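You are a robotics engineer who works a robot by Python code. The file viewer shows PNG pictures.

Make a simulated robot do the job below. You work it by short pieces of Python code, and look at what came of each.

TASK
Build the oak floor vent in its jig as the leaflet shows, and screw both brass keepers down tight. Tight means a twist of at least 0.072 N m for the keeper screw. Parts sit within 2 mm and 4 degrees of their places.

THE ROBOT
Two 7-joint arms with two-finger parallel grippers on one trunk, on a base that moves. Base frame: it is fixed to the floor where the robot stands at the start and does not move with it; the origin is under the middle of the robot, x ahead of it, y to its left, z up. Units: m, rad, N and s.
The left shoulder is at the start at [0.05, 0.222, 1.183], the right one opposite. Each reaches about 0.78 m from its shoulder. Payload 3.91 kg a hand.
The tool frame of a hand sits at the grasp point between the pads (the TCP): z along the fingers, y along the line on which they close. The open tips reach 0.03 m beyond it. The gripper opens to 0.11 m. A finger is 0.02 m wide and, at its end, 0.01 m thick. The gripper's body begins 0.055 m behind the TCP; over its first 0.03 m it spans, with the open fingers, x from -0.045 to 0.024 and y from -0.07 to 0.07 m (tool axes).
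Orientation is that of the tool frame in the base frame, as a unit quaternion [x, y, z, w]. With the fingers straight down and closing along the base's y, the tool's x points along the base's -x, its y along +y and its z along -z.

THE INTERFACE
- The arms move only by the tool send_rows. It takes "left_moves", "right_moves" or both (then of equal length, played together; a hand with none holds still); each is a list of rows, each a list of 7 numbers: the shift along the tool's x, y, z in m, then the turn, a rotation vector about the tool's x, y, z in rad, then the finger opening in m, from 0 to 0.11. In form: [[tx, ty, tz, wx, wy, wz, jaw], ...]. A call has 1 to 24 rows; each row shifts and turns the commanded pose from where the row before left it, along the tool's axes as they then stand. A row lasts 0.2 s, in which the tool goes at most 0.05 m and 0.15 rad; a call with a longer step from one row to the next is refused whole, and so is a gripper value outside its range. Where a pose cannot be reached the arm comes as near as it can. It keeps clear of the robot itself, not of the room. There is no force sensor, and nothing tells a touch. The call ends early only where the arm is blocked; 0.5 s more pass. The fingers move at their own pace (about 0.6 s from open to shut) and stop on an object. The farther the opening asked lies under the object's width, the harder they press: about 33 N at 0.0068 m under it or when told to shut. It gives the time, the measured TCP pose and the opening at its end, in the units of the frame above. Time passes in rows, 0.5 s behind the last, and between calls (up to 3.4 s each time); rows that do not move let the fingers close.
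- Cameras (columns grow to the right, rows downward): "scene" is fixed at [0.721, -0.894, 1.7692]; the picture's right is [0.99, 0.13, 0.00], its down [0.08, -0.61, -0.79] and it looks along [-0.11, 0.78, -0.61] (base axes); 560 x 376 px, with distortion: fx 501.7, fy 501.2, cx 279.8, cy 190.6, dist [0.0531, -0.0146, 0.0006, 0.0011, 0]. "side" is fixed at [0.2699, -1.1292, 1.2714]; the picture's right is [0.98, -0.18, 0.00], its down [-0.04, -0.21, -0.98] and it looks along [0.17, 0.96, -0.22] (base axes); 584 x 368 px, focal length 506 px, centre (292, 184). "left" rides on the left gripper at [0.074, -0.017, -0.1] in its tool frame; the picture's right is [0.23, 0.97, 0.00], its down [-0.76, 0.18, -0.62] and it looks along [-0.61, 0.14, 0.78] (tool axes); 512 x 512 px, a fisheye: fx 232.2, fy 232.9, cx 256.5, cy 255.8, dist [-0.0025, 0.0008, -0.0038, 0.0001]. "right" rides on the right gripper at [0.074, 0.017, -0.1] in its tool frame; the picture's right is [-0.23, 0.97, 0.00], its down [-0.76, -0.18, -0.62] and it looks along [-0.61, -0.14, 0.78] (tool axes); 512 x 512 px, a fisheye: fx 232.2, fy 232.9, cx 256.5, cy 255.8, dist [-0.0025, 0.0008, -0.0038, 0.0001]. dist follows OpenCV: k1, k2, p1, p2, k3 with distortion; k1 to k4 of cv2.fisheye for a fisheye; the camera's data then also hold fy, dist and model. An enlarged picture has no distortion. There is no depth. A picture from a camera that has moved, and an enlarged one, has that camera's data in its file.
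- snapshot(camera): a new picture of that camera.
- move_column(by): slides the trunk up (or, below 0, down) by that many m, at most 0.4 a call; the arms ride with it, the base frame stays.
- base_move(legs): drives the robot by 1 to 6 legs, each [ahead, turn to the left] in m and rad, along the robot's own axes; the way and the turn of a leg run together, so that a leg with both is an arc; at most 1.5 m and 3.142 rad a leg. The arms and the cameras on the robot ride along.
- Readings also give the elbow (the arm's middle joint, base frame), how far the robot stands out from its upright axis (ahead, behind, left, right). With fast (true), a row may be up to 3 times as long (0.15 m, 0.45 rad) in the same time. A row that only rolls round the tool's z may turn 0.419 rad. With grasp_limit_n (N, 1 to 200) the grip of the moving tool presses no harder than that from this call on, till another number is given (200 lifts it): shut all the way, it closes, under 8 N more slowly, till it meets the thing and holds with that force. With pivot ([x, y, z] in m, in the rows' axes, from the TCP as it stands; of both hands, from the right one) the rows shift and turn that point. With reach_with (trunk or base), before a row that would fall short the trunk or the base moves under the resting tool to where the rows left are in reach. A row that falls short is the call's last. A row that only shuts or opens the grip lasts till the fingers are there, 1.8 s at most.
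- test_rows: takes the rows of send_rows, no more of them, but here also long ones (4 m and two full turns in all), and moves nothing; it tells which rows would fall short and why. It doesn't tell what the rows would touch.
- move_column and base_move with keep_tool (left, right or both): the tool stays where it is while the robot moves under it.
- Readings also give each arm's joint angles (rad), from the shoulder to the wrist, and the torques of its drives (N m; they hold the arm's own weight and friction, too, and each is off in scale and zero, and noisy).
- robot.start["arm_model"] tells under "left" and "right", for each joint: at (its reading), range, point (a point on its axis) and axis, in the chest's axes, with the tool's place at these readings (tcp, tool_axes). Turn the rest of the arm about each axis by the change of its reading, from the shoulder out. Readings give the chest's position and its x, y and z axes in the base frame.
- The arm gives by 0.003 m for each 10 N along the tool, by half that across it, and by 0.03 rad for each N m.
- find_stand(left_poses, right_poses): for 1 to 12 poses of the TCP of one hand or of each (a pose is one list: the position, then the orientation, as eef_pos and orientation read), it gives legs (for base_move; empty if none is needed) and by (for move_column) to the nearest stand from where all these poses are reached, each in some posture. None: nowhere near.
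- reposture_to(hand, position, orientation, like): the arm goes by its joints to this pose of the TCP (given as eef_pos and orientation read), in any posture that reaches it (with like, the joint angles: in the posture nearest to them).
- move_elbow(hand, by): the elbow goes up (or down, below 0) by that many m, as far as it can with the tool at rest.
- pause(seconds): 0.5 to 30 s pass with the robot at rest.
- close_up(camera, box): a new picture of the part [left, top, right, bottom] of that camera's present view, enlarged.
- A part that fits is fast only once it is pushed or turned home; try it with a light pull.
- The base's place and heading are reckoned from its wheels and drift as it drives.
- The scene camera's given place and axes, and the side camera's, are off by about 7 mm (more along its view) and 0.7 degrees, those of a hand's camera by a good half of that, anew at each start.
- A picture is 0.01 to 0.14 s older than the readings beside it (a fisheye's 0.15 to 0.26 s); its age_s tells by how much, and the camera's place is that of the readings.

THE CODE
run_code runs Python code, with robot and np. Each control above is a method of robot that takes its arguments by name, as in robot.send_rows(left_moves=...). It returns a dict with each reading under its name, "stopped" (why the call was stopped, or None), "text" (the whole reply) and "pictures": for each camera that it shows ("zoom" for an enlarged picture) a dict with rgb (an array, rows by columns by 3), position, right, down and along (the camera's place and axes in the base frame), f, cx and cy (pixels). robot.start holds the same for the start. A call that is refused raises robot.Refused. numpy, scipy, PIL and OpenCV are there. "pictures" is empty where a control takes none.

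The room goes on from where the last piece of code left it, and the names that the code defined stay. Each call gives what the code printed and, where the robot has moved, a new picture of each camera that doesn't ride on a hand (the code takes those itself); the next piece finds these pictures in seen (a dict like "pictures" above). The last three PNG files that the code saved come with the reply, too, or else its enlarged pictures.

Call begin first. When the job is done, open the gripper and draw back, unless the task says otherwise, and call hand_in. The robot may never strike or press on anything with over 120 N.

Request:
begin()

```text
The code runs in /workdir/runs/start0.
clock: 0.0
left_eef_pos: [0.3893, 0.3617, 1.0626]
left_orientation: [-0.001, 1.0, 0.0, 0.0]
left_grip_width: 0.11
left_joint angles: [-0.485, 2.033, 0.461, 1.904, 1.936, -1.379, 0.513]
left_joint torques: [8.38, 7.31, 5.04, -1.81, 0.0, 0.03, 0.03]
left_elbow: [0.1318, 0.4859, 1.298]
right_eef_pos: [0.3376, -0.0542, 1.158]
right_orientation: [0.001, 1.0, 0.0, 0.001]
right_grip_width: 0.1101
right_joint angles: [1.773, 0.415, -1.213, 1.911, -1.23, 1.911, -1.552]
right_joint torques: [9.78, 0.01, 5.14, -1.52, 0.04, 0.05, -0.05]
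right_elbow: [0.3261, -0.326, 1.2473]
trunk travel left (down, up): [-0.425, 0.057]
robot x, y, heading: [-0.0025, 0.0003, 0.004]
stands out: [0.435, 0.293, 0.557, 0.389]
chest position: [-0.0004, 0.0002, 1.1829]
chest axes: [[1.0, 0.0, 0.0], [0.0, 1.0, 0.0], [0.0, 0.0, 1.0]]
at 0 s; pictures: scene, side
```

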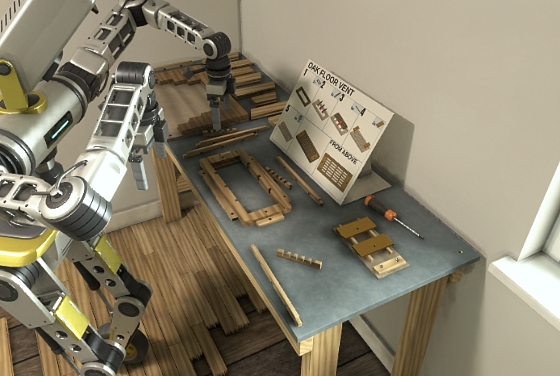

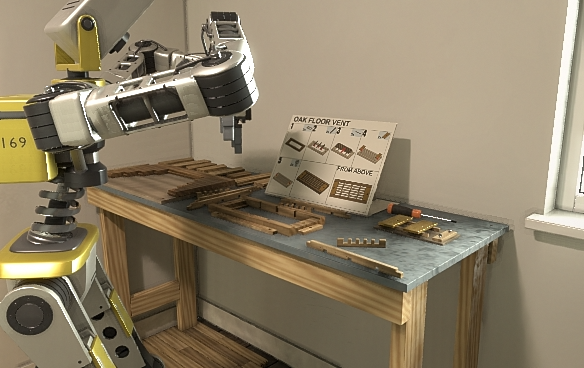

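```python
import numpy as np, cv2
from PIL import Image
print(robot.start.keys())
print(robot.start['arm_model'])
def save(p,n): Image.fromarray(p['rgb']).save(n)
r=robot.close_up(camera='side',box=[255,105,405,225]); save(r['pictures']['zoom'],'a.png'); print(r['text'])
r=robot.close_up(camera='scene',box=[265,55,400,210]); save(r['pictures']['zoom'],'b.png')
r=robot.close_up(camera='scene',box=[170,110,340,250]); save(r['pictures']['zoom'],'c.png')
print({k:(v if k!='rgb' else v.shape) for k,v in r['pictures']['zoom'].items()})
```

```text
dict_keys(['stopped', 'text', 'clock', 'left_eef_pos', 'left_orientation', 'left_grip_width', 'left_joint angles', 'left_joint torques', 'left_elbow', 'right_eef_pos', 'right_orientation', 'right_grip_width', 'right_joint angles', 'right_joint torques', 'right_elbow', 'trunk travel left (down, up)', 'robot x, y, heading', 'stands out', 'chest position', 'chest axes', 'pictures', 'arm_model'])
{'left': {'at': [-0.48538, 2.03244, 0.46077, 1.90398, 1.93609, -1.37829, 0.51243], 'range': [[-1.15192, 2.96706], [-0.40143, 2.56563], [-2.56563, 2.56563], [0.03491, 2.51327], [-2.86234, 2.86234], [-2.00713, 2.00713], [-3.00197, 3.00197]], 'point': [[0.05, 0.1578, 0.0], [0.05, 0.2222, 0.0], [0.0686, 0.3022, 0.0352], [0.1314, 0.4847, 0.116], [0.2206, 0.4561, 0.1054], [0.3883, 0.3621, 0.068], [0.3883, 0.3621, 0.013]], 'axis': [[0.0, -1.0, 0.0], [0.8845, 0.0, -0.4665], [-0.2078, -0.8953, -0.394], [0.0192, 0.399, -0.9167], [-0.8562, 0.48, 0.191], [-0.4891, -0.8723, -0.0003], [-0.0004, -0.0001, 1.0]], 'slides': [False, False, False, False, False, False, False], 'tcp': [0.3884, 0.3621, -0.122], 'tool_axes': [[-1.0, -0.0013, -0.0004], [-0.0013, 1.0, 0.0001], [0.0004, 0.0001, -1.0]]}, 'right': {'at': [1.7736, 0.41556, -1.21388, 1.91148, -1.23098, 1.91026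, -1.55142], 'range': [[-1.15192, 2.96706], [-0.40143, 2.56563], [-2.56563, 2.56563], [0.03491, 2.51327], [-2.86234, 2.86234], [-2.00713, 2.00713], [-3.00197, 3.00197]], 'point': [[0.05, -0.1578, 0.0], [0.05, -0.2222, 0.0], [0.13, -0.2583, 0.0164], [0.3227, -0.3253, 0.0632], [0.3401, -0.2402, 0.1001], [0.3368, -0.0556, 0.1653], [0.3368, -0.0556, 0.1103]], 'axis': [[0.0, -1.0, 0.0], [0.2014, 0.0, -0.9795], [0.8961, -0.4038, 0.1842], [-0.3269, -0.3197, 0.8893], [-0.0166, 0.9428, 0.3329], [-0.9998, -0.0178, 0.0008], [-0.0008, -0.0002, -1.0]], 'slides': [False, False, False, False, False, False, False], 'tcp': [0.3367, -0.0556, -0.0247], 'tool_axes': [[-1.0, 0.0016, 0.0008], [0.0016, 1.0, -0.0002], [-0.0008, -0.0002, -1.0]]}}
3.07 times; it has an f, cx and cy of its own
{'position': array([ 0.721 , -0.894 ,  1.7692]), 'right': array([0.991 , 0.1336, 0.    ]), 'down': array([ 0.082 , -0.6083, -0.7894]), 'along': array([-0.1055,  0.7824, -0.6138]), 'f': 1345.3, 'cx': 346.2, 'cy': 216.1, 'age_s': 0.023, 'rgb': (375, 560, 3)}
at 0 s; pictures: a.png, b.png, c.png
```

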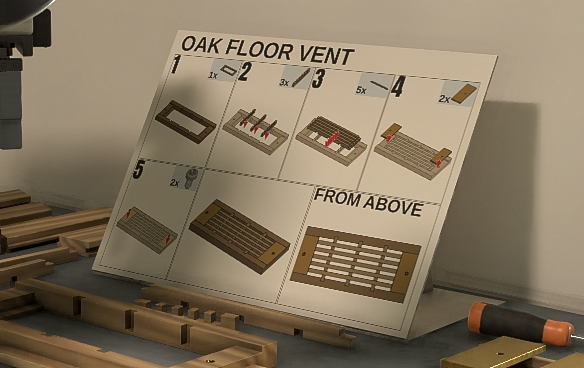

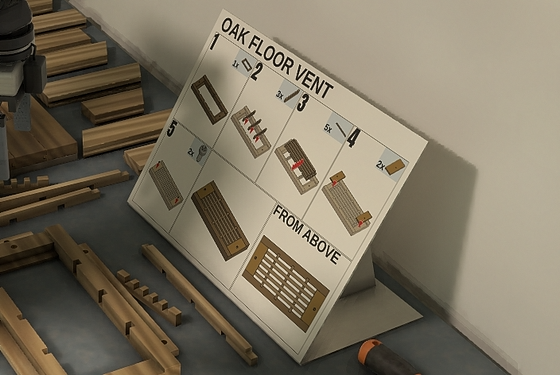

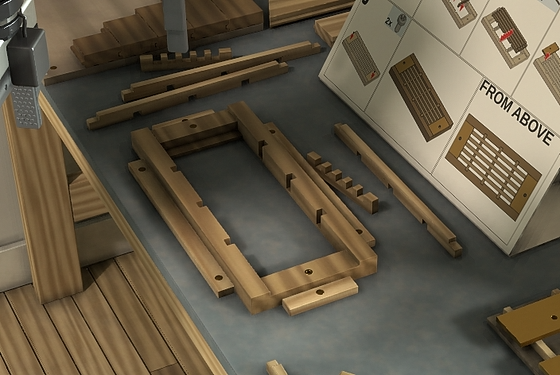

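```python
def zoom(cam,box,n):
    r=robot.close_up(camera=cam,box=box); p=r['pictures']['zoom']; save(p,n); return p
zoom('side',[290,118,345,170],'a.png')
zoom('side',[330,122,395,172],'b.png')
zoom('side',[265,155,380,215],'c.png')
```

```text
at 0 s; pictures: a.png, b.png, c.png
```

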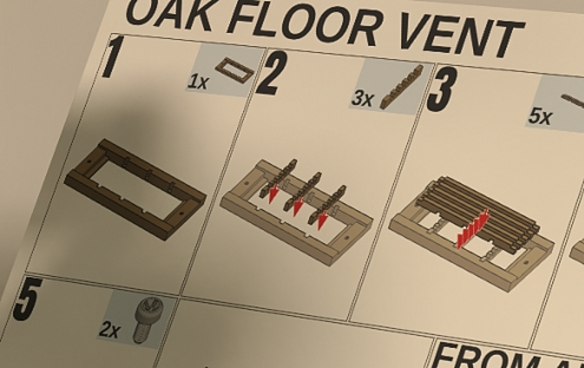

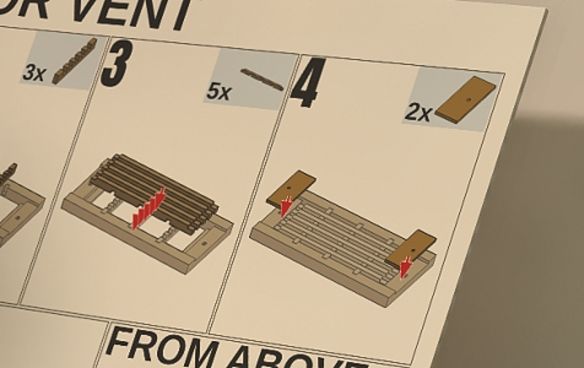

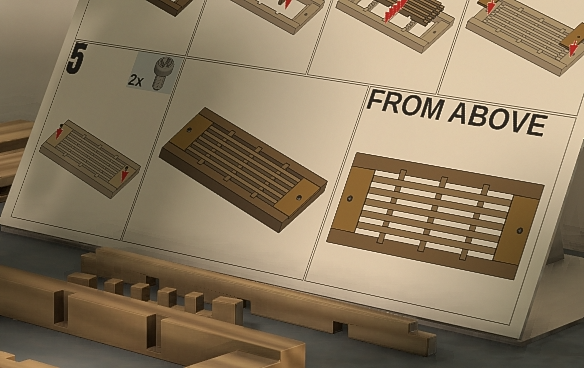

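```python
zoom('scene',[320,180,480,290],'a.png')
r=robot.snapshot(camera='left'); save(r['pictures']['left'],'b.png');print({k:(v if k!='rgb' else v.shape) for k,v in r['pictures']['left'].items()})
r=robot.snapshot(camera='right'); save(r['pictures']['right'],'c.png')
```

```text
{'position': array([0.3141, 0.345 , 1.1608]), 'right': array([-2.290e-01,  9.734e-01,  2.000e-04]), 'down': array([0.7608, 0.1789, 0.6239]), 'along': array([ 0.6072,  0.1431, -0.7815]), 'f': 232.2, 'cx': 256.5, 'cy': 255.8, 'fy': 232.9, 'dist': array([-0.0025,  0.0008, -0.0038,  0.0001]), 'model': 'fisheye', 'age_s': 0.189, 'rgb': (512, 512, 3)}
at 0 s; pictures: a.png, b.png, c.png
```

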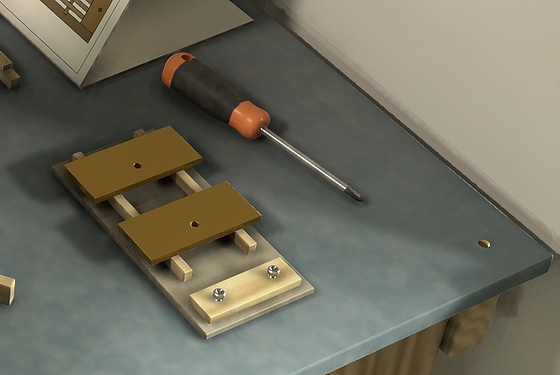

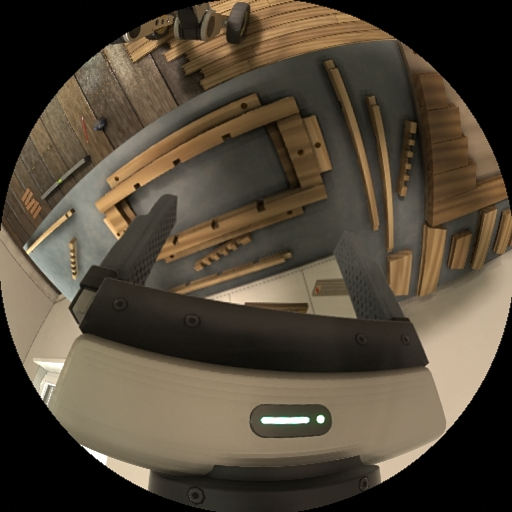

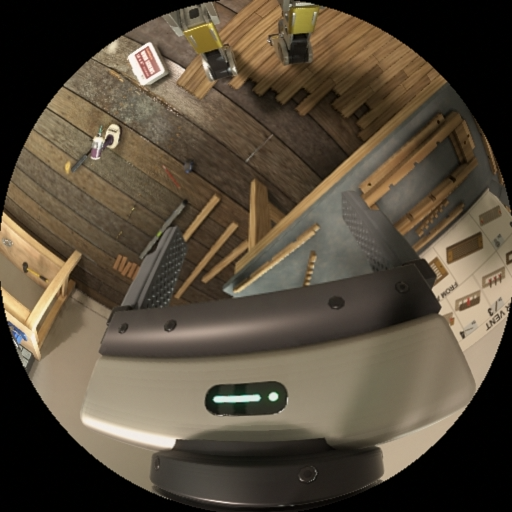

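```python
from scipy.spatial.transform import Rotation as Rot
def ray(p,uv):
    u,v=uv
    if p.get('model')=='fisheye':
        K=np.array([[p['f'],0,p['cx']],[0,p['fy'],p['cy']],[0,0,1.]])
        xd=(u-p['cx'])/p['f']; yd=(v-p['cy'])/p['fy']; rd=np.hypot(xd,yd); th=rd; k=p['dist']
        for _ in range(20):
            th=rd/(1+k[0]*th**2+k[1]*th**4+k[2]*th**6+k[3]*th**8)
        d=np.array([np.sin(th)*xd/max(rd,1e-9),np.sin(th)*yd/max(rd,1e-9),np.cos(th)])
    elif 'dist' in p:
        K=np.array([[p['f'],0,p['cx']],[0,p['fy'],p['cy']],[0,0,1.]])
        x,y=cv2.undistortPoints(np.array([[[u,v]]],float),K,np.array(p['dist'],float))[0,0]; d=np.array([x,y,1])
    else:
        d=np.array([(u-p['cx'])/p['f'],(v-p['cy'])/p.get('fy',p['f']),1])
    w=d[0]*p['right']+d[1]*p['down']+d[2]*p['along']
    return np.array(p['position']),w/np.linalg.norm(w)
def proj(p,X):
    X=np.atleast_2d(X)-p['position']; c=np.stack([X@p['right'],X@p['down'],X@p['along']],1)
    if p.get('model')=='fisheye':
        r=np.hypot(c[:,0],c[:,1]); th=np.arctan2(r,c[:,2]); k=p['dist']
        td=th*(1+k[0]*th**2+k[1]*th**4+k[2]*th**6+k[3]*th**8)
        return np.stack([p['cx']+p['f']*td*c[:,0]/np.maximum(r,1e-9),p['cy']+p['fy']*td*c[:,1]/np.maximum(r,1e-9)],1)
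    x=c[:,0]/c[:,2]; y=c[:,1]/c[:,2]
    if 'dist' in p:
        k=p['dist']; r2=x*x+y*y; s=1+k[0]*r2+k[1]*r2*r2+k[4]*r2**3
        x,y=x*s+2*k[2]*x*y+k[3]*(r2+2*x*x), y*s+k[2]*(r2+2*y*y)+2*k[3]*x*y
    return np.stack([p['cx']+p['f']*x,p['cy']+p.get('fy',p['f'])*y],1)
def onz(p,uv,z):
    o,d=ray(p,uv); return o+d*(z-o[2])/d[2]
def tri(obs):
    A=np.zeros((3,3));b=np.zeros(3);R=[ray(p,uv) for p,uv in obs]
    for o,d in R:
        M=np.eye(3)-np.outer(d,d);A+=M;b+=M@o
    X=np.linalg.solve(A,b)
    return X,[round(float(np.linalg.norm(np.cross(X-o,d))),4) for o,d in R]
np.set_printoptions(precision=4,suppress=True,linewidth=150)
sc=robot.start['pictures']['scene']; sd=robot.start['pictures']['side']
print(tri([(sc,(300,342)),(sd,(408,284))]))
print(tri([(sc,(481,256)),(sd,(509,226))]))
pl=zoom('left',[300,30,480,270],'a.png')
pb=zoom('left',[90,80,340,310],'b.png')
pc=zoom('side',[170,150,420,290],'c.png')
print({k:(v if k!='rgb' else v.shape) for k,v in pl.items()})
```

```text
(array([ 0.6734, -0.2376,  0.8504]), [0.0039, 0.0039])
(array([1.1019, 0.0785, 0.8521]), [0.0027, 0.0027])
{'position': array([0.3141, 0.345 , 1.1608]), 'right': array([-0.229 ,  0.9734,  0.0002]), 'down': array([0.7608, 0.1789, 0.6239]), 'along': array([ 0.6072,  0.1431, -0.7815]), 'f': 228.9, 'cx': 20.9, 'cy': 490.8, 'age_s': 0.189, 'rgb': (512, 512, 3)}
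at 0 s; pictures: a.png, b.png, c.png
```

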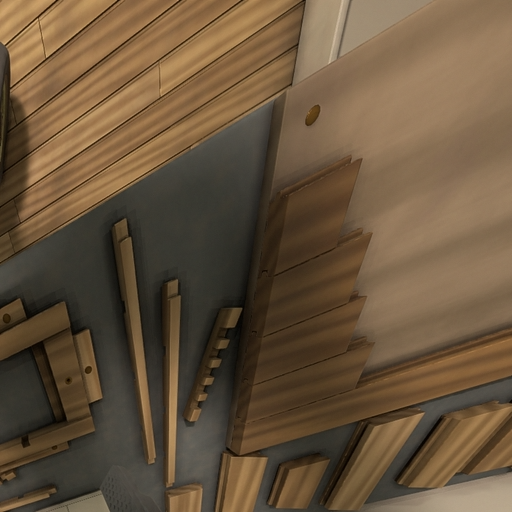

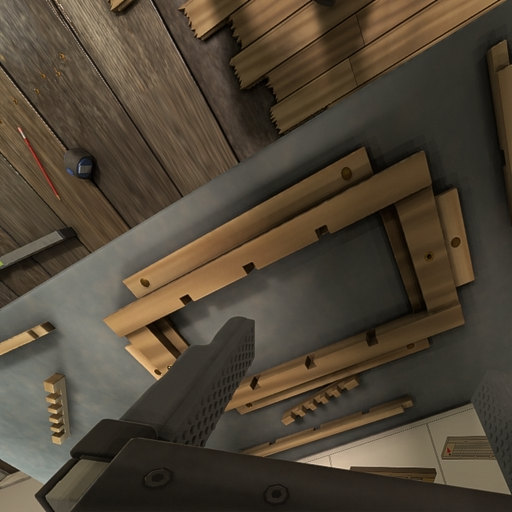

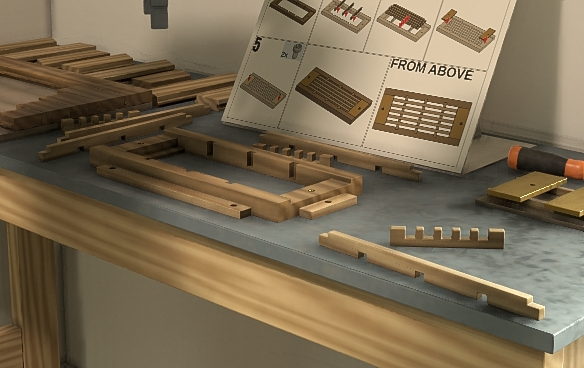

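```python
def ortho(p,c,ang,w,h,z,res=0.001):
    # c centre xy, ang: direction of picture's right
    ex=np.array([np.cos(ang),np.sin(ang),0]); ey=np.array([np.sin(ang),-np.cos(ang),0])
    W=int(round(w/res));H=int(round(h/res))
    U,V=np.meshgrid((np.arange(W)-W/2)*res,(np.arange(H)-H/2)*res)
    X=np.array([c[0],c[1],z])+U.reshape(-1,1)*ex+V.reshape(-1,1)*ey
    uv=proj(p,X).astype(np.float32).reshape(H,W,2)
    return cv2.remap(p['rgb'],uv[...,0],uv[...,1],cv2.INTER_CUBIC)
for uv in [(300,342),(481,256),(200,192),(170,155)]: print(onz(sc,uv,0.85))
Image.fromarray(ortho(sc,(0.6,0.35),np.radians(-53),1.5,0.8,0.86,0.0015)).save('a.png')
zoom('scene',[130,45,300,175],'b.png')
zoom('side',[80,140,300,240],'c.png')
```

```text
[ 0.6764 -0.2405  0.85  ]
[1.1043 0.0781 0.85  ]
[0.3289 0.2393 0.85  ]
[0.1809 0.4182 0.85  ]
at 0 s; pictures: a.png, b.png, c.png
```

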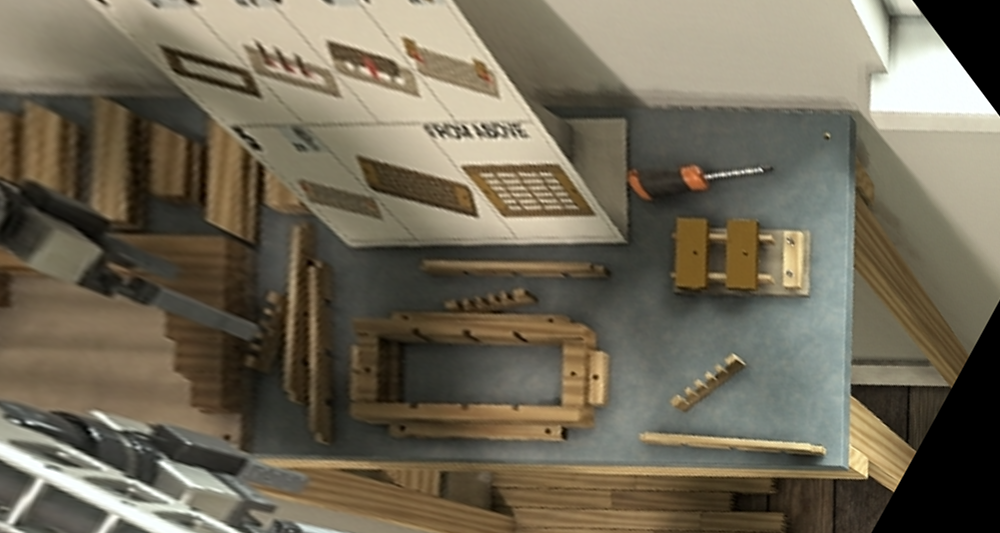

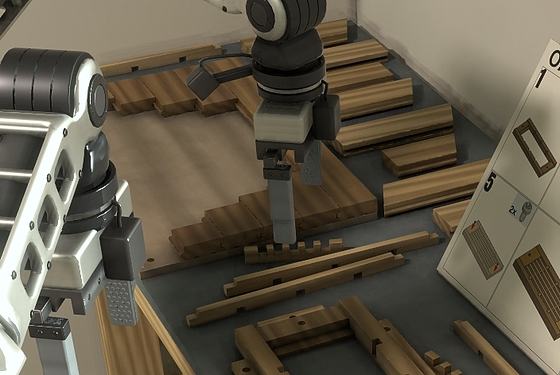

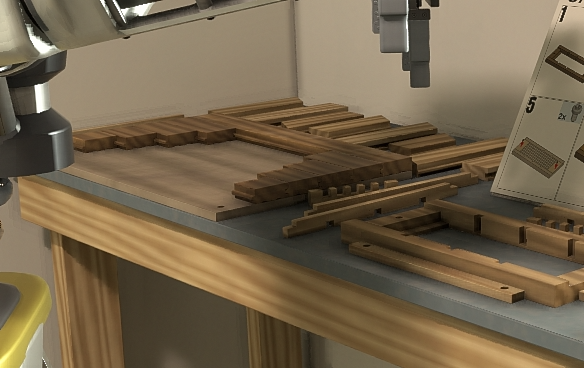

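```python
p=zoom('scene',[145,45,235,105],'a.png')
p2=zoom('side',[90,145,190,205],'b.png')
Image.fromarray(ortho(sc,(0.2,0.75),np.radians(-53.5),1.2,0.8,0.86,0.0015)).save('c.png')
```

```text
at 0 s; pictures: a.png, b.png, c.png
```

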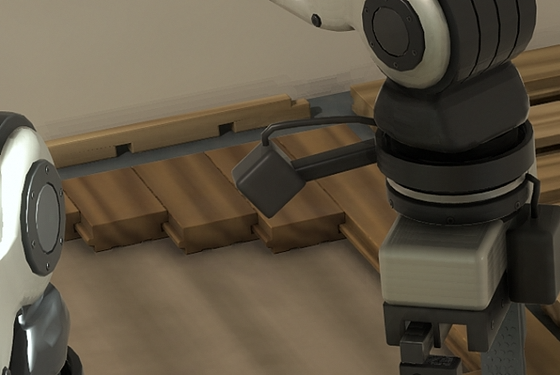

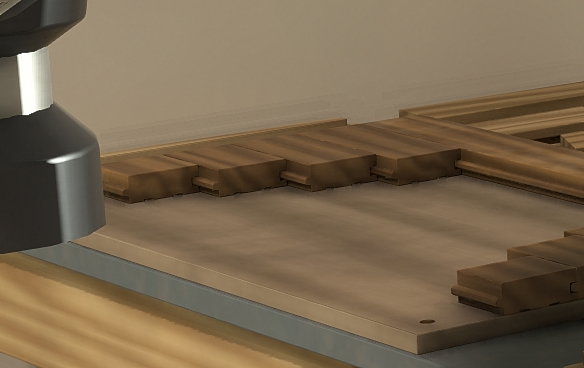

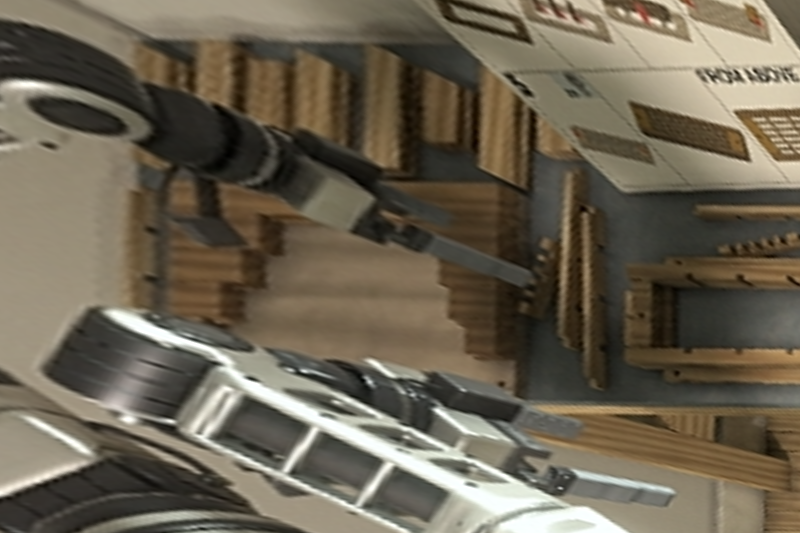

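```python
import time
print(tri([(p,(290,96)),(p2,(345,120))]))
for uv in [(290,96),(55,142)]: print(onz(p,uv,0.87))
# wall/table junction
for uv in [(300,97),(345,92)]: print(onz(p,uv,0.85))
def Rdown(yaw):
    # tool pointing down; yaw=0: tool x = -X, y=+Y
    return Rot.from_euler('z',yaw)*Rot.from_quat([0,1,0,0])
q=Rdown(np.radians(36.5)).as_quat()
print(robot.find_stand(left_poses=[[-0.03,1.05,0.89,*q],[-0.03,1.05,1.0,*q]])['text'])
print(robot.start['text'])
print([m for m in dir(robot) if not m.startswith('_')])
```

```text
(array([0.0494, 1.1383, 0.8666]), [0.0076, 0.0076])
[0.0614 1.1193 0.87  ]
[-0.0767  1.0234  0.87  ]
[0.0543 1.1634 0.85  ]
[0.0839 1.1762 0.85  ]
legs: None
by: None
clock: 0.0
left_eef_pos: [0.3893, 0.3617, 1.0626]
left_orientation: [-0.001, 1.0, 0.0, 0.0]
left_grip_width: 0.11
left_joint angles: [-0.485, 2.033, 0.461, 1.904, 1.936, -1.379, 0.513]
left_joint torques: [8.38, 7.31, 5.04, -1.81, 0.0, 0.03, 0.03]
left_elbow: [0.1318, 0.4859, 1.298]
right_eef_pos: [0.3376, -0.0542, 1.158]
right_orientation: [0.001, 1.0, 0.0, 0.001]
right_grip_width: 0.1101
right_joint angles: [1.773, 0.415, -1.213, 1.911, -1.23, 1.911, -1.552]
right_joint torques: [9.78, 0.01, 5.14, -1.52, 0.04, 0.05, -0.05]
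right_elbow: [0.3261, -0.326, 1.2473]
trunk travel left (down, up): [-0.425, 0.057]
robot x, y, heading: [-0.0025, 0.0003, 0.004]
stands out: [0.435, 0.293, 0.557, 0.389]
chest position: [-0.0004, 0.0002, 1.1829]
chest axes: [[1.0, 0.0, 0.0], [0.0, 1.0, 0.0], [0.0, 0.0, 1.0]]
['Refused', 'start']
at 0 s; pictures: scene, side
```

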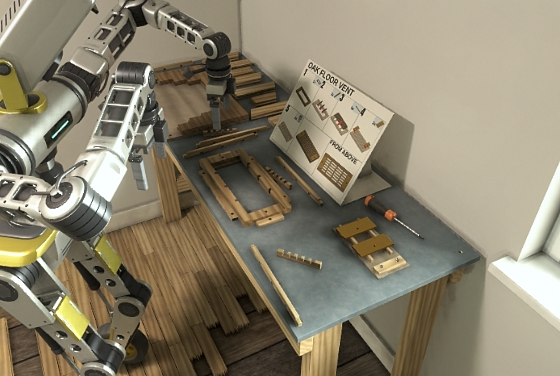

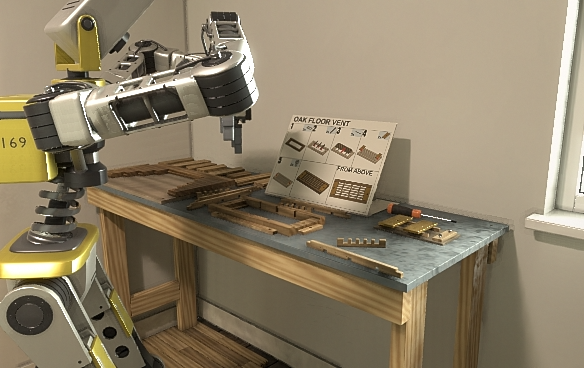

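```python
pr=robot.snapshot(camera='right')['pictures']['right']
for uv in [(222,75),(297,62),(210,50)]: print(onz(pr,uv,0.08),onz(pr,uv,0.4))
def ony(p,uv,y):
    o,d=ray(p,uv); return o+d*(y-o[1])/d[1]
for uv in [(100,235),(140,355),(105,175),(95,10),(130,10)]: print(uv,ony(sd,uv,-0.15),ony(sd,uv,0.0))
zoom('right',[150,0,350,120],'a.png')
zoom('scene',[0,180,220,376],'b.png')
zoom('side',[0,150,330,368],'c.png')
```

```text
[ 0.0997 -0.166   0.08  ] [ 0.1441 -0.1313  0.4   ]
[0.1103 0.1876 0.08  ] [0.1518 0.1262 0.4   ]
[-0.0473 -0.1869  0.08  ] [ 0.0371 -0.1465  0.4   ]
(100, 235) [ 0.0727 -0.15    0.9632] [0.0425 0.     0.916 ]
(140, 355) [ 0.1304 -0.15    0.7009] [0.109  0.     0.6135]
(105, 175) [ 0.0909 -0.15    1.0804] [0.0635 0.     1.0512]
(95, 10) [ 0.0969 -0.15    1.3757] [0.0704 0.     1.3917]
(130, 10) [ 0.156  -0.15    1.3769] [0.1386 0.     1.3931]
at 0 s; pictures: a.png, b.png, c.png
```

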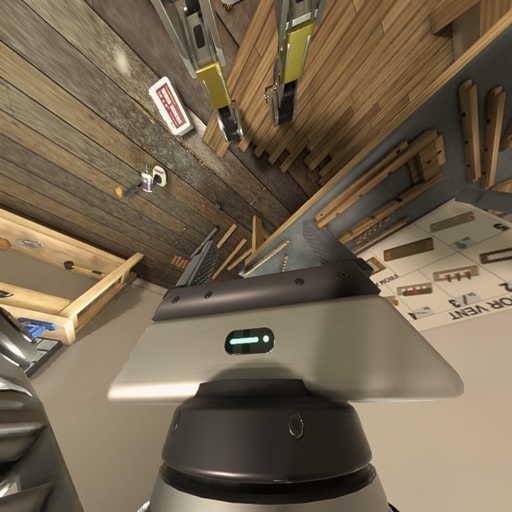

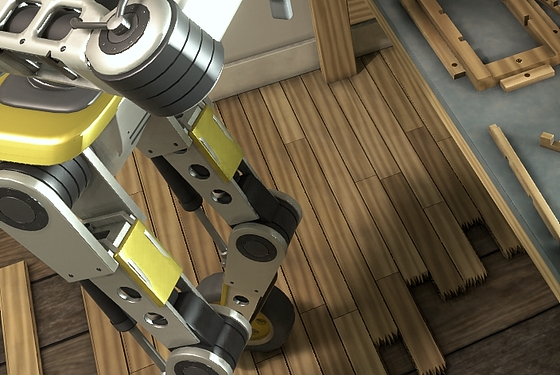

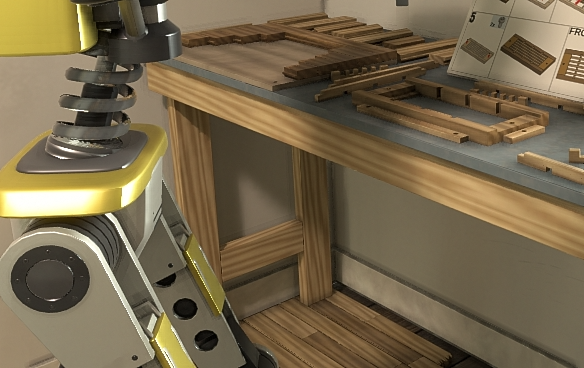

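```python
S={'r':robot.start}
JAW={'left':0.11,'right':0.11}
def upd(r):
    if 'left_eef_pos' in r: S['r']=r
    if r.get('stopped'): print('STOPPED:',r['stopped'])
    return r
def meas(h):
    r=S['r']; return np.array(r[h+'_eef_pos'],float),Rot.from_quat(r[h+'_orientation'])
def mkrows(p0,R0,p1,R1,jaw,step=0.04,astep=0.13,n=None):
    dv=(R0.inv()*R1).as_rotvec()
    if n is None: n=max(1,int(np.ceil(max(np.linalg.norm(p1-p0)/step,np.linalg.norm(dv)/astep))))
    rows=[];R=R0
    for i in range(n):
        rows.append([*map(float,R.inv().apply((p1-p0)/n)),*map(float,dv/n),float(jaw)])
        R=R*Rot.from_rotvec(dv/n)
    return rows
def send(h,rows,**kw):
    for i in range(0,len(rows),24):
        r=upd(robot.send_rows(**{h+'_moves':rows[i:i+24]},**kw))
        if r.get('stopped'): break
    JAW[h]=rows[-1][6]
    return r
p0,R0=meas('left')
rows=mkrows(p0,R0,np.array([0.24,0.26,1.12]),Rdown(0),0.11)
print(robot.test_rows(left_moves=rows)['text'])
r=send('left',rows); print(r['text'])
r=send('left',[[0,0,0,0,0,0,0.11]]*2); print(meas('left')[0],meas('left')[1].as_quat(), r['pictures'].keys())
r=send('left',[[0,0,0,0,0,0,0.11]]*2); print(meas('left')[0],meas('left')[1].as_quat())
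```

```text
every row is in reach
clock: 1.5
left_eef_pos: [0.2397, 0.2609, 1.1188]
left_orientation: [0.0, 1.0, 0.002, 0.002]
left_grip_width: 0.11
left_joint angles: [-0.028, 1.953, 0.527, 2.477, 2.183, -1.552, 1.009]
left_joint torques: [3.93, 6.81, 2.75, -2.82, 0.14, 0.11, 0.01]
left_elbow: [0.071, 0.4953, 1.3025]
right_eef_pos: [0.3376, -0.0542, 1.158]
right_orientation: [0.001, 1.0, 0.0, 0.0]
right_grip_width: 0.1101
right_joint angles: [1.773, 0.415, -1.213, 1.911, -1.23, 1.911, -1.552]
right_joint torques: [10.16, 0.13, 5.21, -1.5, 0.05, 0.05, -0.04]
right_elbow: [0.3261, -0.326, 1.2473]
left joints allow a turn about the tool's z of: [4.014, -2.443]
trunk travel left (down, up): [-0.425, 0.057]
robot x, y, heading: [-0.0025, 0.0003, 0.004]
stands out: [0.393, 0.293, 0.564, 0.389]
chest position: [-0.0003, 0.0003, 1.1829]
chest axes: [[1.0, 0.0, -0.0001], [0.0, 1.0, -0.0001], [0.0001, 0.0001, 1.0]]
[0.24   0.2609 1.1187] [-0.001  1.     0.     0.   ] dict_keys([])
[0.2398 0.2608 1.1187] [-0.001  1.     0.     0.   ]
at 3 s; pictures: scene, side
```

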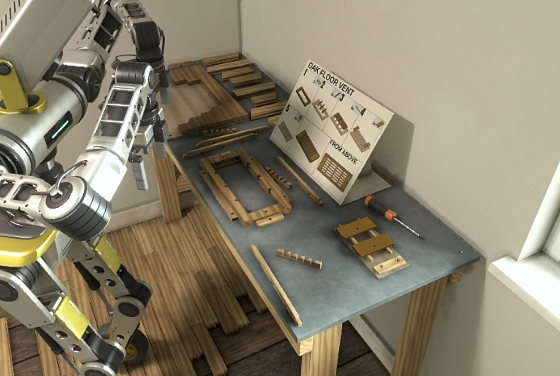

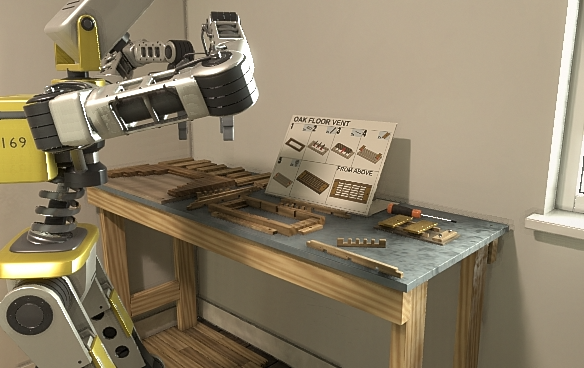

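```python
TO=np.array([0.451,0.29,0.0]); TA=np.radians(36.95)
def TR(): return Rot.from_euler('z',TA-np.pi/2)
def W(u,v,z=0): return TO+TR().apply([u,v,z])
def T(X): return TR().inv().apply(np.array(X)-TO)
print('leg',T(onz(sc,(170,222),0.0)), T(onz(sc,(180,219),0.0)))
print('slat5',T([0.0614,1.1193,0.87]),T([-0.0767,1.0234,0.87]),'edge',T([0.0543,1.1634,0.85]))
print('corner',T([0.6764,-0.2405,.85]),T([1.1043,0.0781,.85]),T([0.1809,0.4182,.85]))
def base():
    x,y,h=S['r']['robot x, y, heading']; t=T([x,y,0]); return t[0],t[1],np.degrees(h-TA)
print(base())
x,y,h=S['r']['robot x, y, heading']
tg=W(-0.47,-0.46); d=tg[:2]-[x,y]; a=np.arctan2(d[1],d[0]); print(np.degrees(a),np.linalg.norm(d))
r=upd(robot.base_move(legs=[[0,float(a-h)]])); print(r['text']); print(base())
pr=robot.snapshot(camera='right')['pictures']['right']; save(pr,'a.png')
```

```text
leg [-0.9246 -0.0244  0.    ] [-0.9216  0.0302  0.    ]
slat5 [-0.8969  0.1872  0.87  ] [-0.9033  0.0191  0.87  ] edge [-0.9365  0.208   0.85  ]
corner [ 0.5594 -0.1388  0.85  ] [0.5621 0.3947 0.85  ] [-0.2648 -0.1388  0.85  ]
(np.float64(-0.041090181826146294), np.float64(-0.5365630782652625), np.float64(-36.72081688194768))
116.82894808176609 0.43568972569866843
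clock: 7.8
left_eef_pos: [-0.3399, 0.0937, 1.1199]
left_orientation: [0.854, -0.52, 0.0, -0.001]
left_grip_width: 0.11
left_joint angles: [-0.03, 1.955, 0.527, 2.475, 2.187, -1.55, 1.009]
left_joint torques: [3.77, 6.58, 3.26, -3.21, 0.04, 0.06, 0.04]
left_elbow: [-0.4728, -0.1642, 1.3025]
right_eef_pos: [-0.1048, 0.3248, 1.1573]
right_orientation: [0.854, -0.521, 0.0, 0.0]
right_grip_width: 0.1101
right_joint angles: [1.773, 0.415, -1.213, 1.913, -1.23, 1.911, -1.55]
right_joint torques: [9.4, 0.55, 5.3, -1.46, 0.03, 0.0, -0.05]
right_elbow: [0.1414, 0.4379, 1.2468]
trunk travel left (down, up): [-0.425, 0.057]
robot x, y, heading: [-0.0003, 0.0018, 2.047]
stands out: [0.393, 0.293, 0.564, 0.389]
chest position: [-0.0003, 0.0003, 1.1829]
chest axes: [[-0.4585, 0.8887, -0.0001], [-0.8887, -0.4585, 0.0002], [0.0001, 0.0001, 1.0]]
(np.float64(-0.04096646313211278), np.float64(-0.5339032486307284), np.float64(80.33446066327951))
at 8 s; pictures: scene, side, a.png
```

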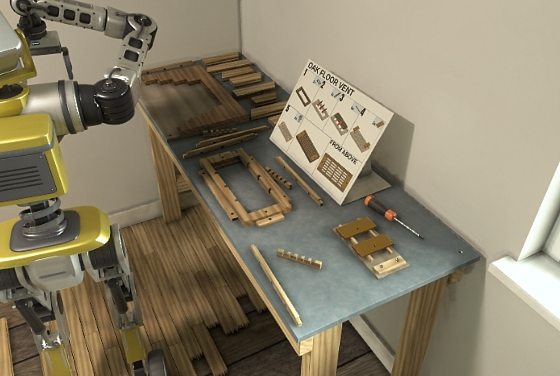

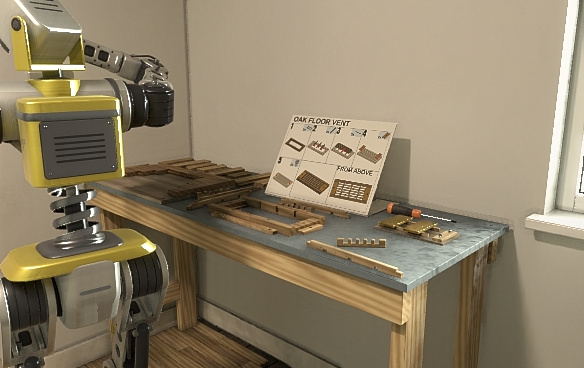

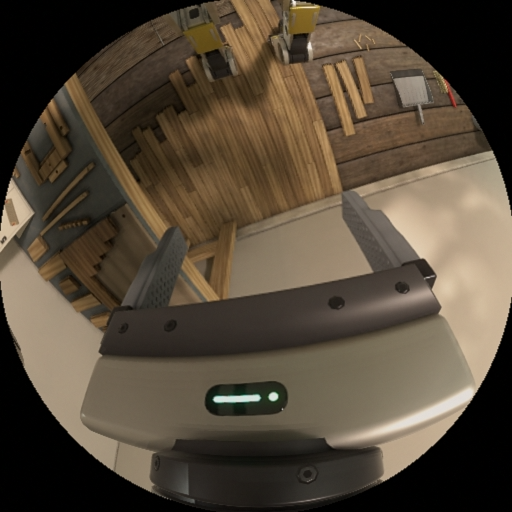

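```python
for uv in [(345,135),(326,66),(300,208),(400,183),(230,224)]: print(uv,T(onz(pr,uv,0.0)))
r=upd(robot.base_move(legs=[[0.40,0]])); print(base())
pr=robot.snapshot(camera='right')['pictures']['right']; save(pr,'a.png')
print(T(meas('right')[0]),T(meas('left')[0]))
```

```text
(345, 135) [-0.6268 -0.8329  0.    ]
(326, 66) [-0.2304 -0.8554  0.    ]
(300, 208) [-0.9735 -0.4498  0.    ]
(400, 183) [-1.0223 -1.1378  0.    ]
(230, 224) [-0.9117 -0.0072  0.    ]
(np.float64(-0.43601593075011796), np.float64(-0.4688708864198207), np.float64(80.04798176571408))
[-0.7566 -0.3535  1.1575] [-0.7159 -0.6819  1.1184]
at 11 s; pictures: scene, side, a.png
```

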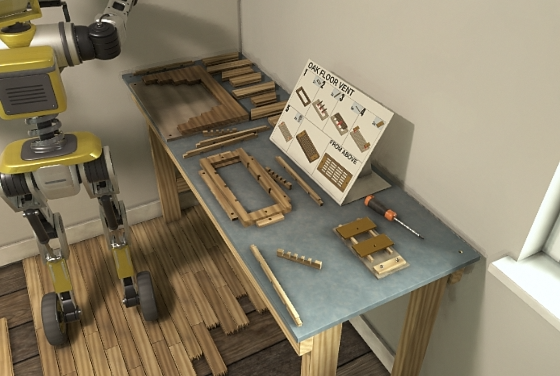

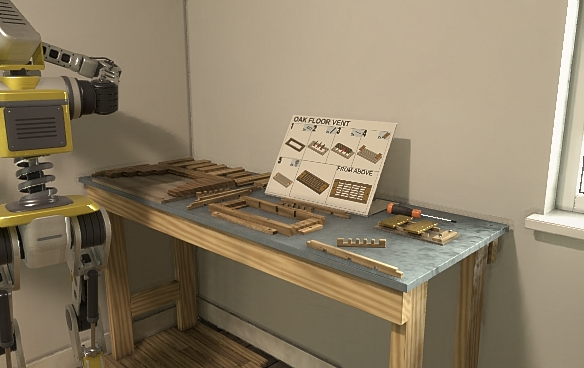

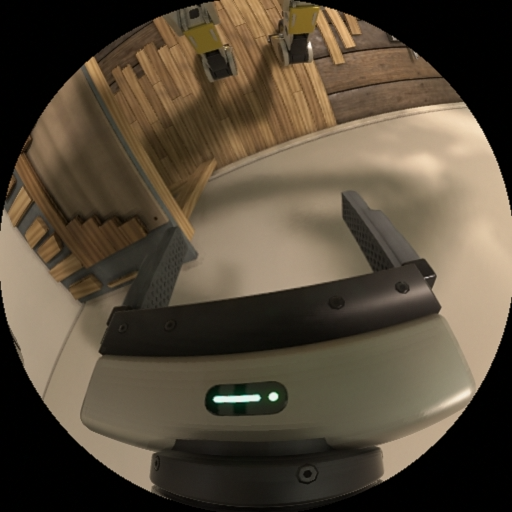

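```python
def RT(yaw=0,pitch=0,roll=0):
    # yaw about world z; then pitch about tool y, roll about tool x (deg)
    return Rdown(TA+np.radians(yaw))*Rot.from_euler('y',np.radians(pitch))*Rot.from_euler('x',np.radians(roll))
def go(h,uvz,R=None,jaw=None,step=0.04,test=True,astep=0.13,n=None,show=True,**kw):
    p0,R0=meas(h)
    if R is None: R=R0
    if jaw is None: jaw=JAW[h]
    rows=mkrows(p0,R0,W(*uvz),R,jaw,step,astep,n)
    if test and len(rows)<=24:
        t=robot.test_rows(**{h+'_moves':rows})['text']
        if not t.startswith('every row is in reach'):
            print('NOT MOVED:',t); raise RuntimeError('reach')
    r=send(h,rows,**kw)
    if show: st(h,R)
    return r
def st(h,R=None):
    p,Rm=meas(h); r=S['r']
    e='' if R is None else 'rot err(deg,T) %s'%np.round(np.degrees((TR().inv()*Rm*R.inv()*TR()).as_rotvec()),2)
    print(h,'T',T(p),e,'grip',r[h+'_grip_width'],'elbow',np.round(T(r[h+'_elbow']),3),'q',r[h+'_joint angles'])
def snap(h,n=None):
    p=robot.snapshot(camera=h)['pictures'][h]
    if n: save(p,n)
    return p
p0,R0=meas('right')
for tgt in [(-0.80,0.10,1.05),(-0.80,0.03,1.05)]:
    print(robot.test_rows(right_moves=mkrows(p0,R0,W(*tgt),RT(0),0.11))['text'])
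print(robot.test_rows(right_moves=mkrows(p0,R0,W(-0.9,0.1,0.89),RT(0,0,-20),0.11))['text'])
print(TR().inv().apply(RT(0,0,-20).apply([0,0,1])))
```

```text
every row is in reach
every row is in reach
every row is in reach
[-0.342   0.     -0.9397]
at 11 s; pictures: scene, side
```

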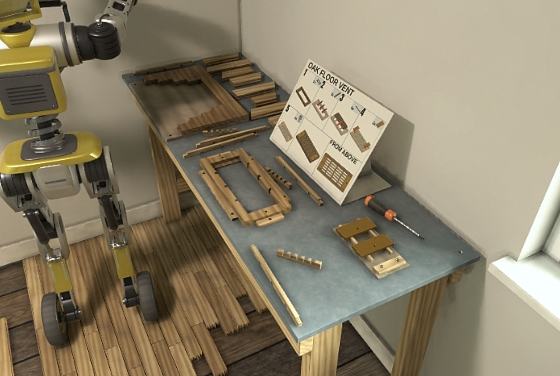

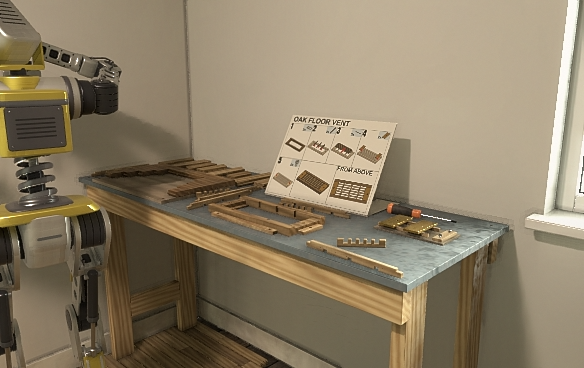

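```python
go('right',(-0.78,0.12,1.05),RT(0))
A1=snap('right','a.png')
zoom('scene',[110,20,260,120],'b.png')
```

```text
right T [-0.7811  0.1186  1.0498] rot err(deg,T) [-0.07  0.14 -0.12] grip 0.1101 elbow [-0.503  0.052  1.197] q [1.702, 1.267, -1.55, 1.276, -1.576, 1.723, -1.735]
at 14 s; pictures: scene, side, a.png, b.png
```

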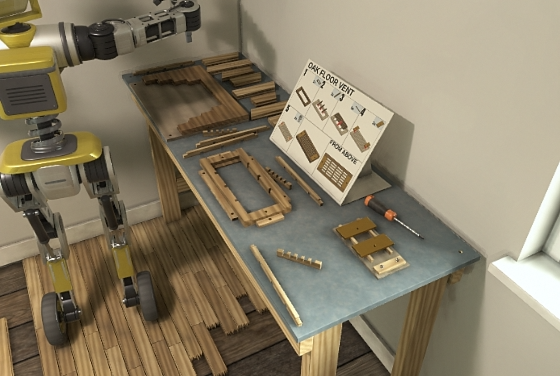

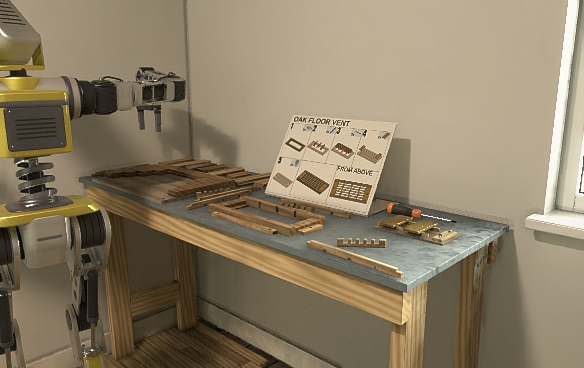

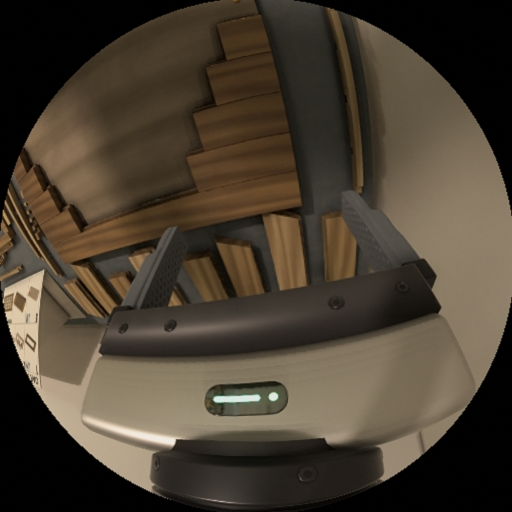

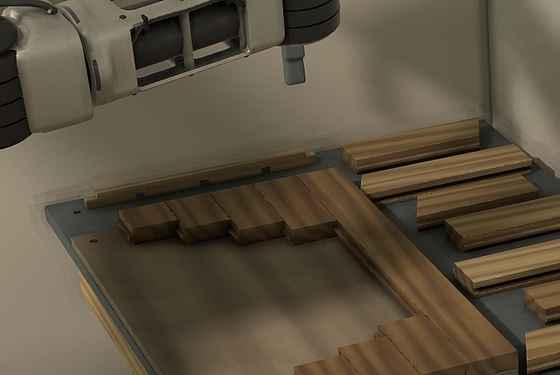

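```python
def orthoT(p,u,v,z,w,h,res=0.0005,grid=0.01,gain=1.0,lab=None):
    im=ortho(p,W(u,v)[:2],TA-np.pi/2,w,h,z,res)
    im=np.clip(im.astype(float)*gain,0,255).astype(np.uint8).copy()
    H,Wd=im.shape[:2]
    if grid:
        lab=lab or (5 if grid*5/res>45 and grid/res<45 else 1 if grid/res>=45 else 10)
        for k in range(int(np.ceil((u-w/2)/grid)),int(np.floor((u+w/2)/grid))+1):
            x=int(round((k*grid-u)/res+Wd/2)); L=12 if k%lab==0 else 6
            cv2.line(im,(x,0),(x,L),(0,255,255),1); cv2.line(im,(x,H-1),(x,H-1-L),(0,255,255),1)
            if k%lab==0: cv2.putText(im,'%d'%round(k*grid*1000),(x-14,24),0,0.38,(0,255,255),1,cv2.LINE_AA)
        for k in range(int(np.ceil((v-h/2)/grid)),int(np.floor((v+h/2)/grid))+1):
            y=int(round(-(k*grid-v)/res+H/2)); L=12 if k%lab==0 else 6
            cv2.line(im,(0,y),(L,y),(0,255,255),1); cv2.line(im,(Wd-1,y),(Wd-1-L,y),(0,255,255),1)
            if k%lab==0: cv2.putText(im,'%d'%round(k*grid*1000),(14,y+4),0,0.38,(0,255,255),1,cv2.LINE_AA)
    return im
def sv(im,n): Image.fromarray(im).save(n)
A1z=zoom('right',[270,0,440,240],'a.png')
go('right',(-0.82,0.05,1.0),RT(0))
A2=snap('right','b.png')
sv(np.hstack([orthoT(A1,-0.87,0.06,0.868,0.2,0.4,gain=1.6),orthoT(A2,-0.87,0.06,0.868,0.2,0.4,gain=1.6)]),'c.png')
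```

```text
right T [-0.8204  0.0506  1.0007] rot err(deg,T) [ 0.07 -0.14 -0.12] grip 0.1101 elbow [-0.531  0.045  1.188] q [1.63, 1.175, -1.627, 1.407, -1.55, 1.576, -1.513]
at 15 s; pictures: scene, side, a.png, b.png, c.png
```

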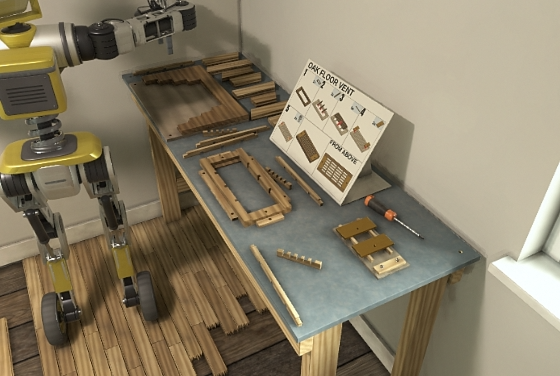

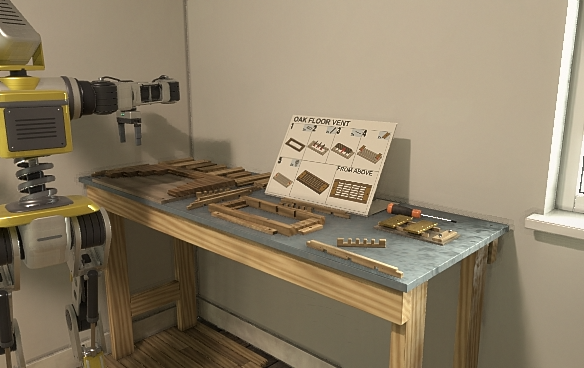

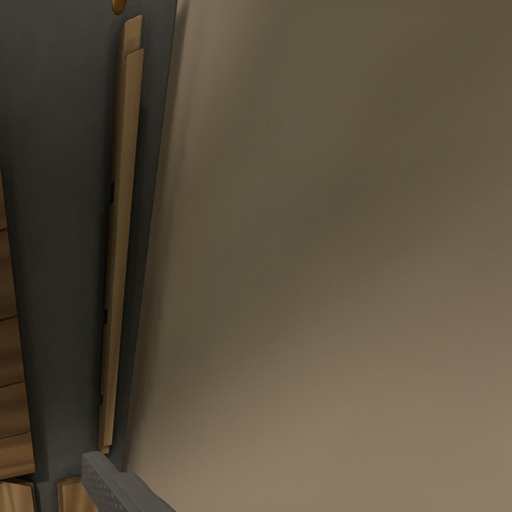

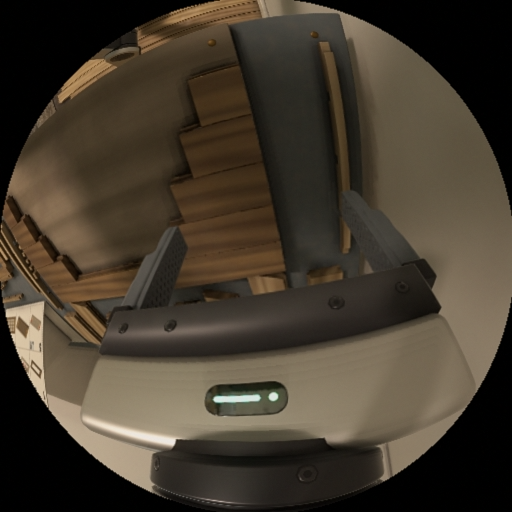

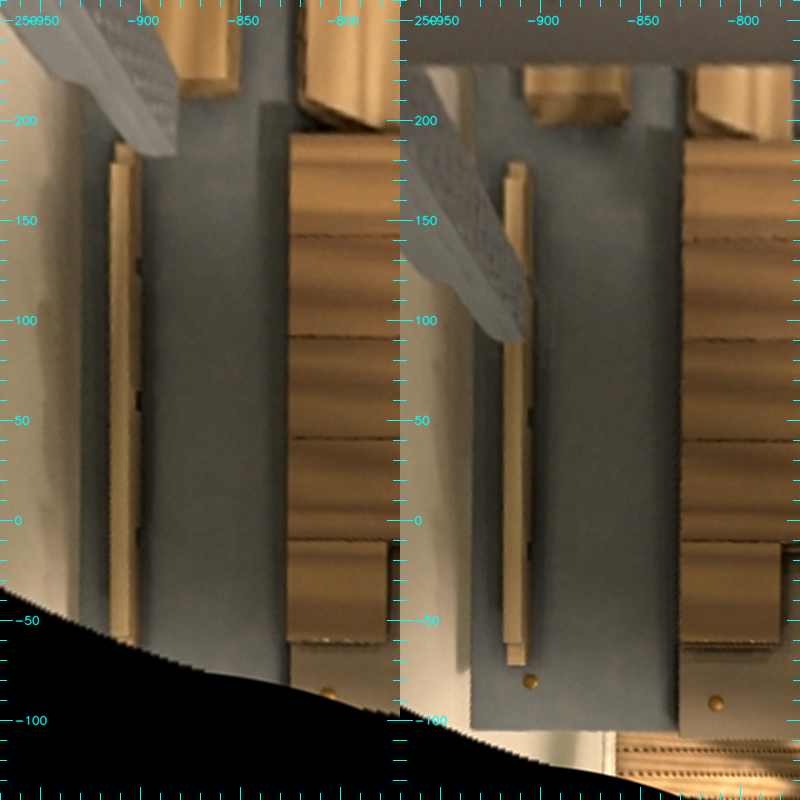

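```python
def look(h,uvz,half,n=None,full=None,hv=None):
    p=full if full is not None else snap(h)
    hv=hv or half
    c=np.array([W(uvz[0]+a*half,uvz[1]+b*hv,uvz[2]) for a in(-1,0,1) for b in(-1,0,1)])
    uv=proj(p,c); Hh,Ww=p['rgb'].shape[:2]
    box=[int(max(0,uv[:,0].min())),int(max(0,uv[:,1].min())),int(min(Ww,uv[:,0].max()+1)),int(min(Hh,uv[:,1].max()+1))]
    z=robot.close_up(camera=h,box=box)['pictures']['zoom']
    if n: save(z,n)
    return z
CALR=[]
poses=[((-0.78,0.12,1.0),RT(0)),((-0.76,0.10,0.98),RT(-30)),((-0.76,0.10,0.98),RT(25,-15)),((-0.72,0.08,1.0),RT(50)),((-0.76,0.06,0.98),RT(0,0,-20)),((-0.80,0.08,1.02),RT(0,-20,5)),((-0.78,0.10,0.98),RT(-15,15,-5))]
for uvz,R in poses:
    try: go('right',uvz,R)
    except RuntimeError: continue
    robot.pause(seconds=0.5)
    f=snap('right'); z=look('right',(-0.79,0.03,0.88),0.07,full=f)
    CALR.append((f,z))
sv(np.vstack([np.hstack([cv2.resize(c[1]['rgb'],(300,300)) for c in (CALR*2)[i:i+4]]) for i in (0,4)]),'a.png')
print([c[1]['f'] for c in CALR])
```

```text
right T [-0.7794  0.12    0.999 ] rot err(deg,T) [0.04 0.11 0.5 ] grip 0.1101 elbow [-0.498  0.051  1.183] q [1.614, 1.288, -1.606, 1.3, -1.559, 1.58, -1.74]
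right T [-0.7597  0.0988  0.9797] rot err(deg,T) [-0.06  0.32 -0.3 ] grip 0.1101 elbow [-0.474  0.058  1.18 ] q [1.56, 1.372, -1.599, 1.466, -1.566, 1.529, -1.121]
right T [-0.7609  0.1006  0.9822] rot err(deg,T) [ 0.21 -0.43  0.27] grip 0.1101 elbow [-0.451  0.055  1.18 ] q [1.531, 1.443, -1.599, 1.693, -1.834, 1.421, -1.909]
right T [-0.7204  0.0814  0.9979] rot err(deg,T) [-0.39  0.42 -0.19] grip 0.1101 elbow [-0.431  0.057  1.186] q [1.55, 1.517, -1.541, 1.676, -1.562, 1.573, -2.456]
right T [-0.7596  0.0591  0.9794] rot err(deg,T) [-0.09 -0.07 -0.36] grip 0.1101 elbow [-0.407  0.057  1.183] q [1.459, 1.597, -1.539, 1.829, -1.609, 1.148, -1.503]
right T [-0.8006  0.0799  1.0204] rot err(deg,T) [ 0.23 -0.04  0.33] grip 0.1101 elbow [-0.531  0.047  1.182] q [1.571, 1.178, -1.517, 1.534, -1.908, 1.77, -1.424]
right T [-0.78    0.0992  0.981 ] rot err(deg,T) [-0.16 -0.14 -0.09] grip 0.1101 elbow [-0.476  0.056  1.17 ] q [1.386, 1.36, -1.398, 1.302, -1.344, 1.461, -1.548]
[119.4, 119.4, 119.4, 421.8, 430.6, 119.4, 360.0]
at 29 s; pictures: scene, side, a.png
```

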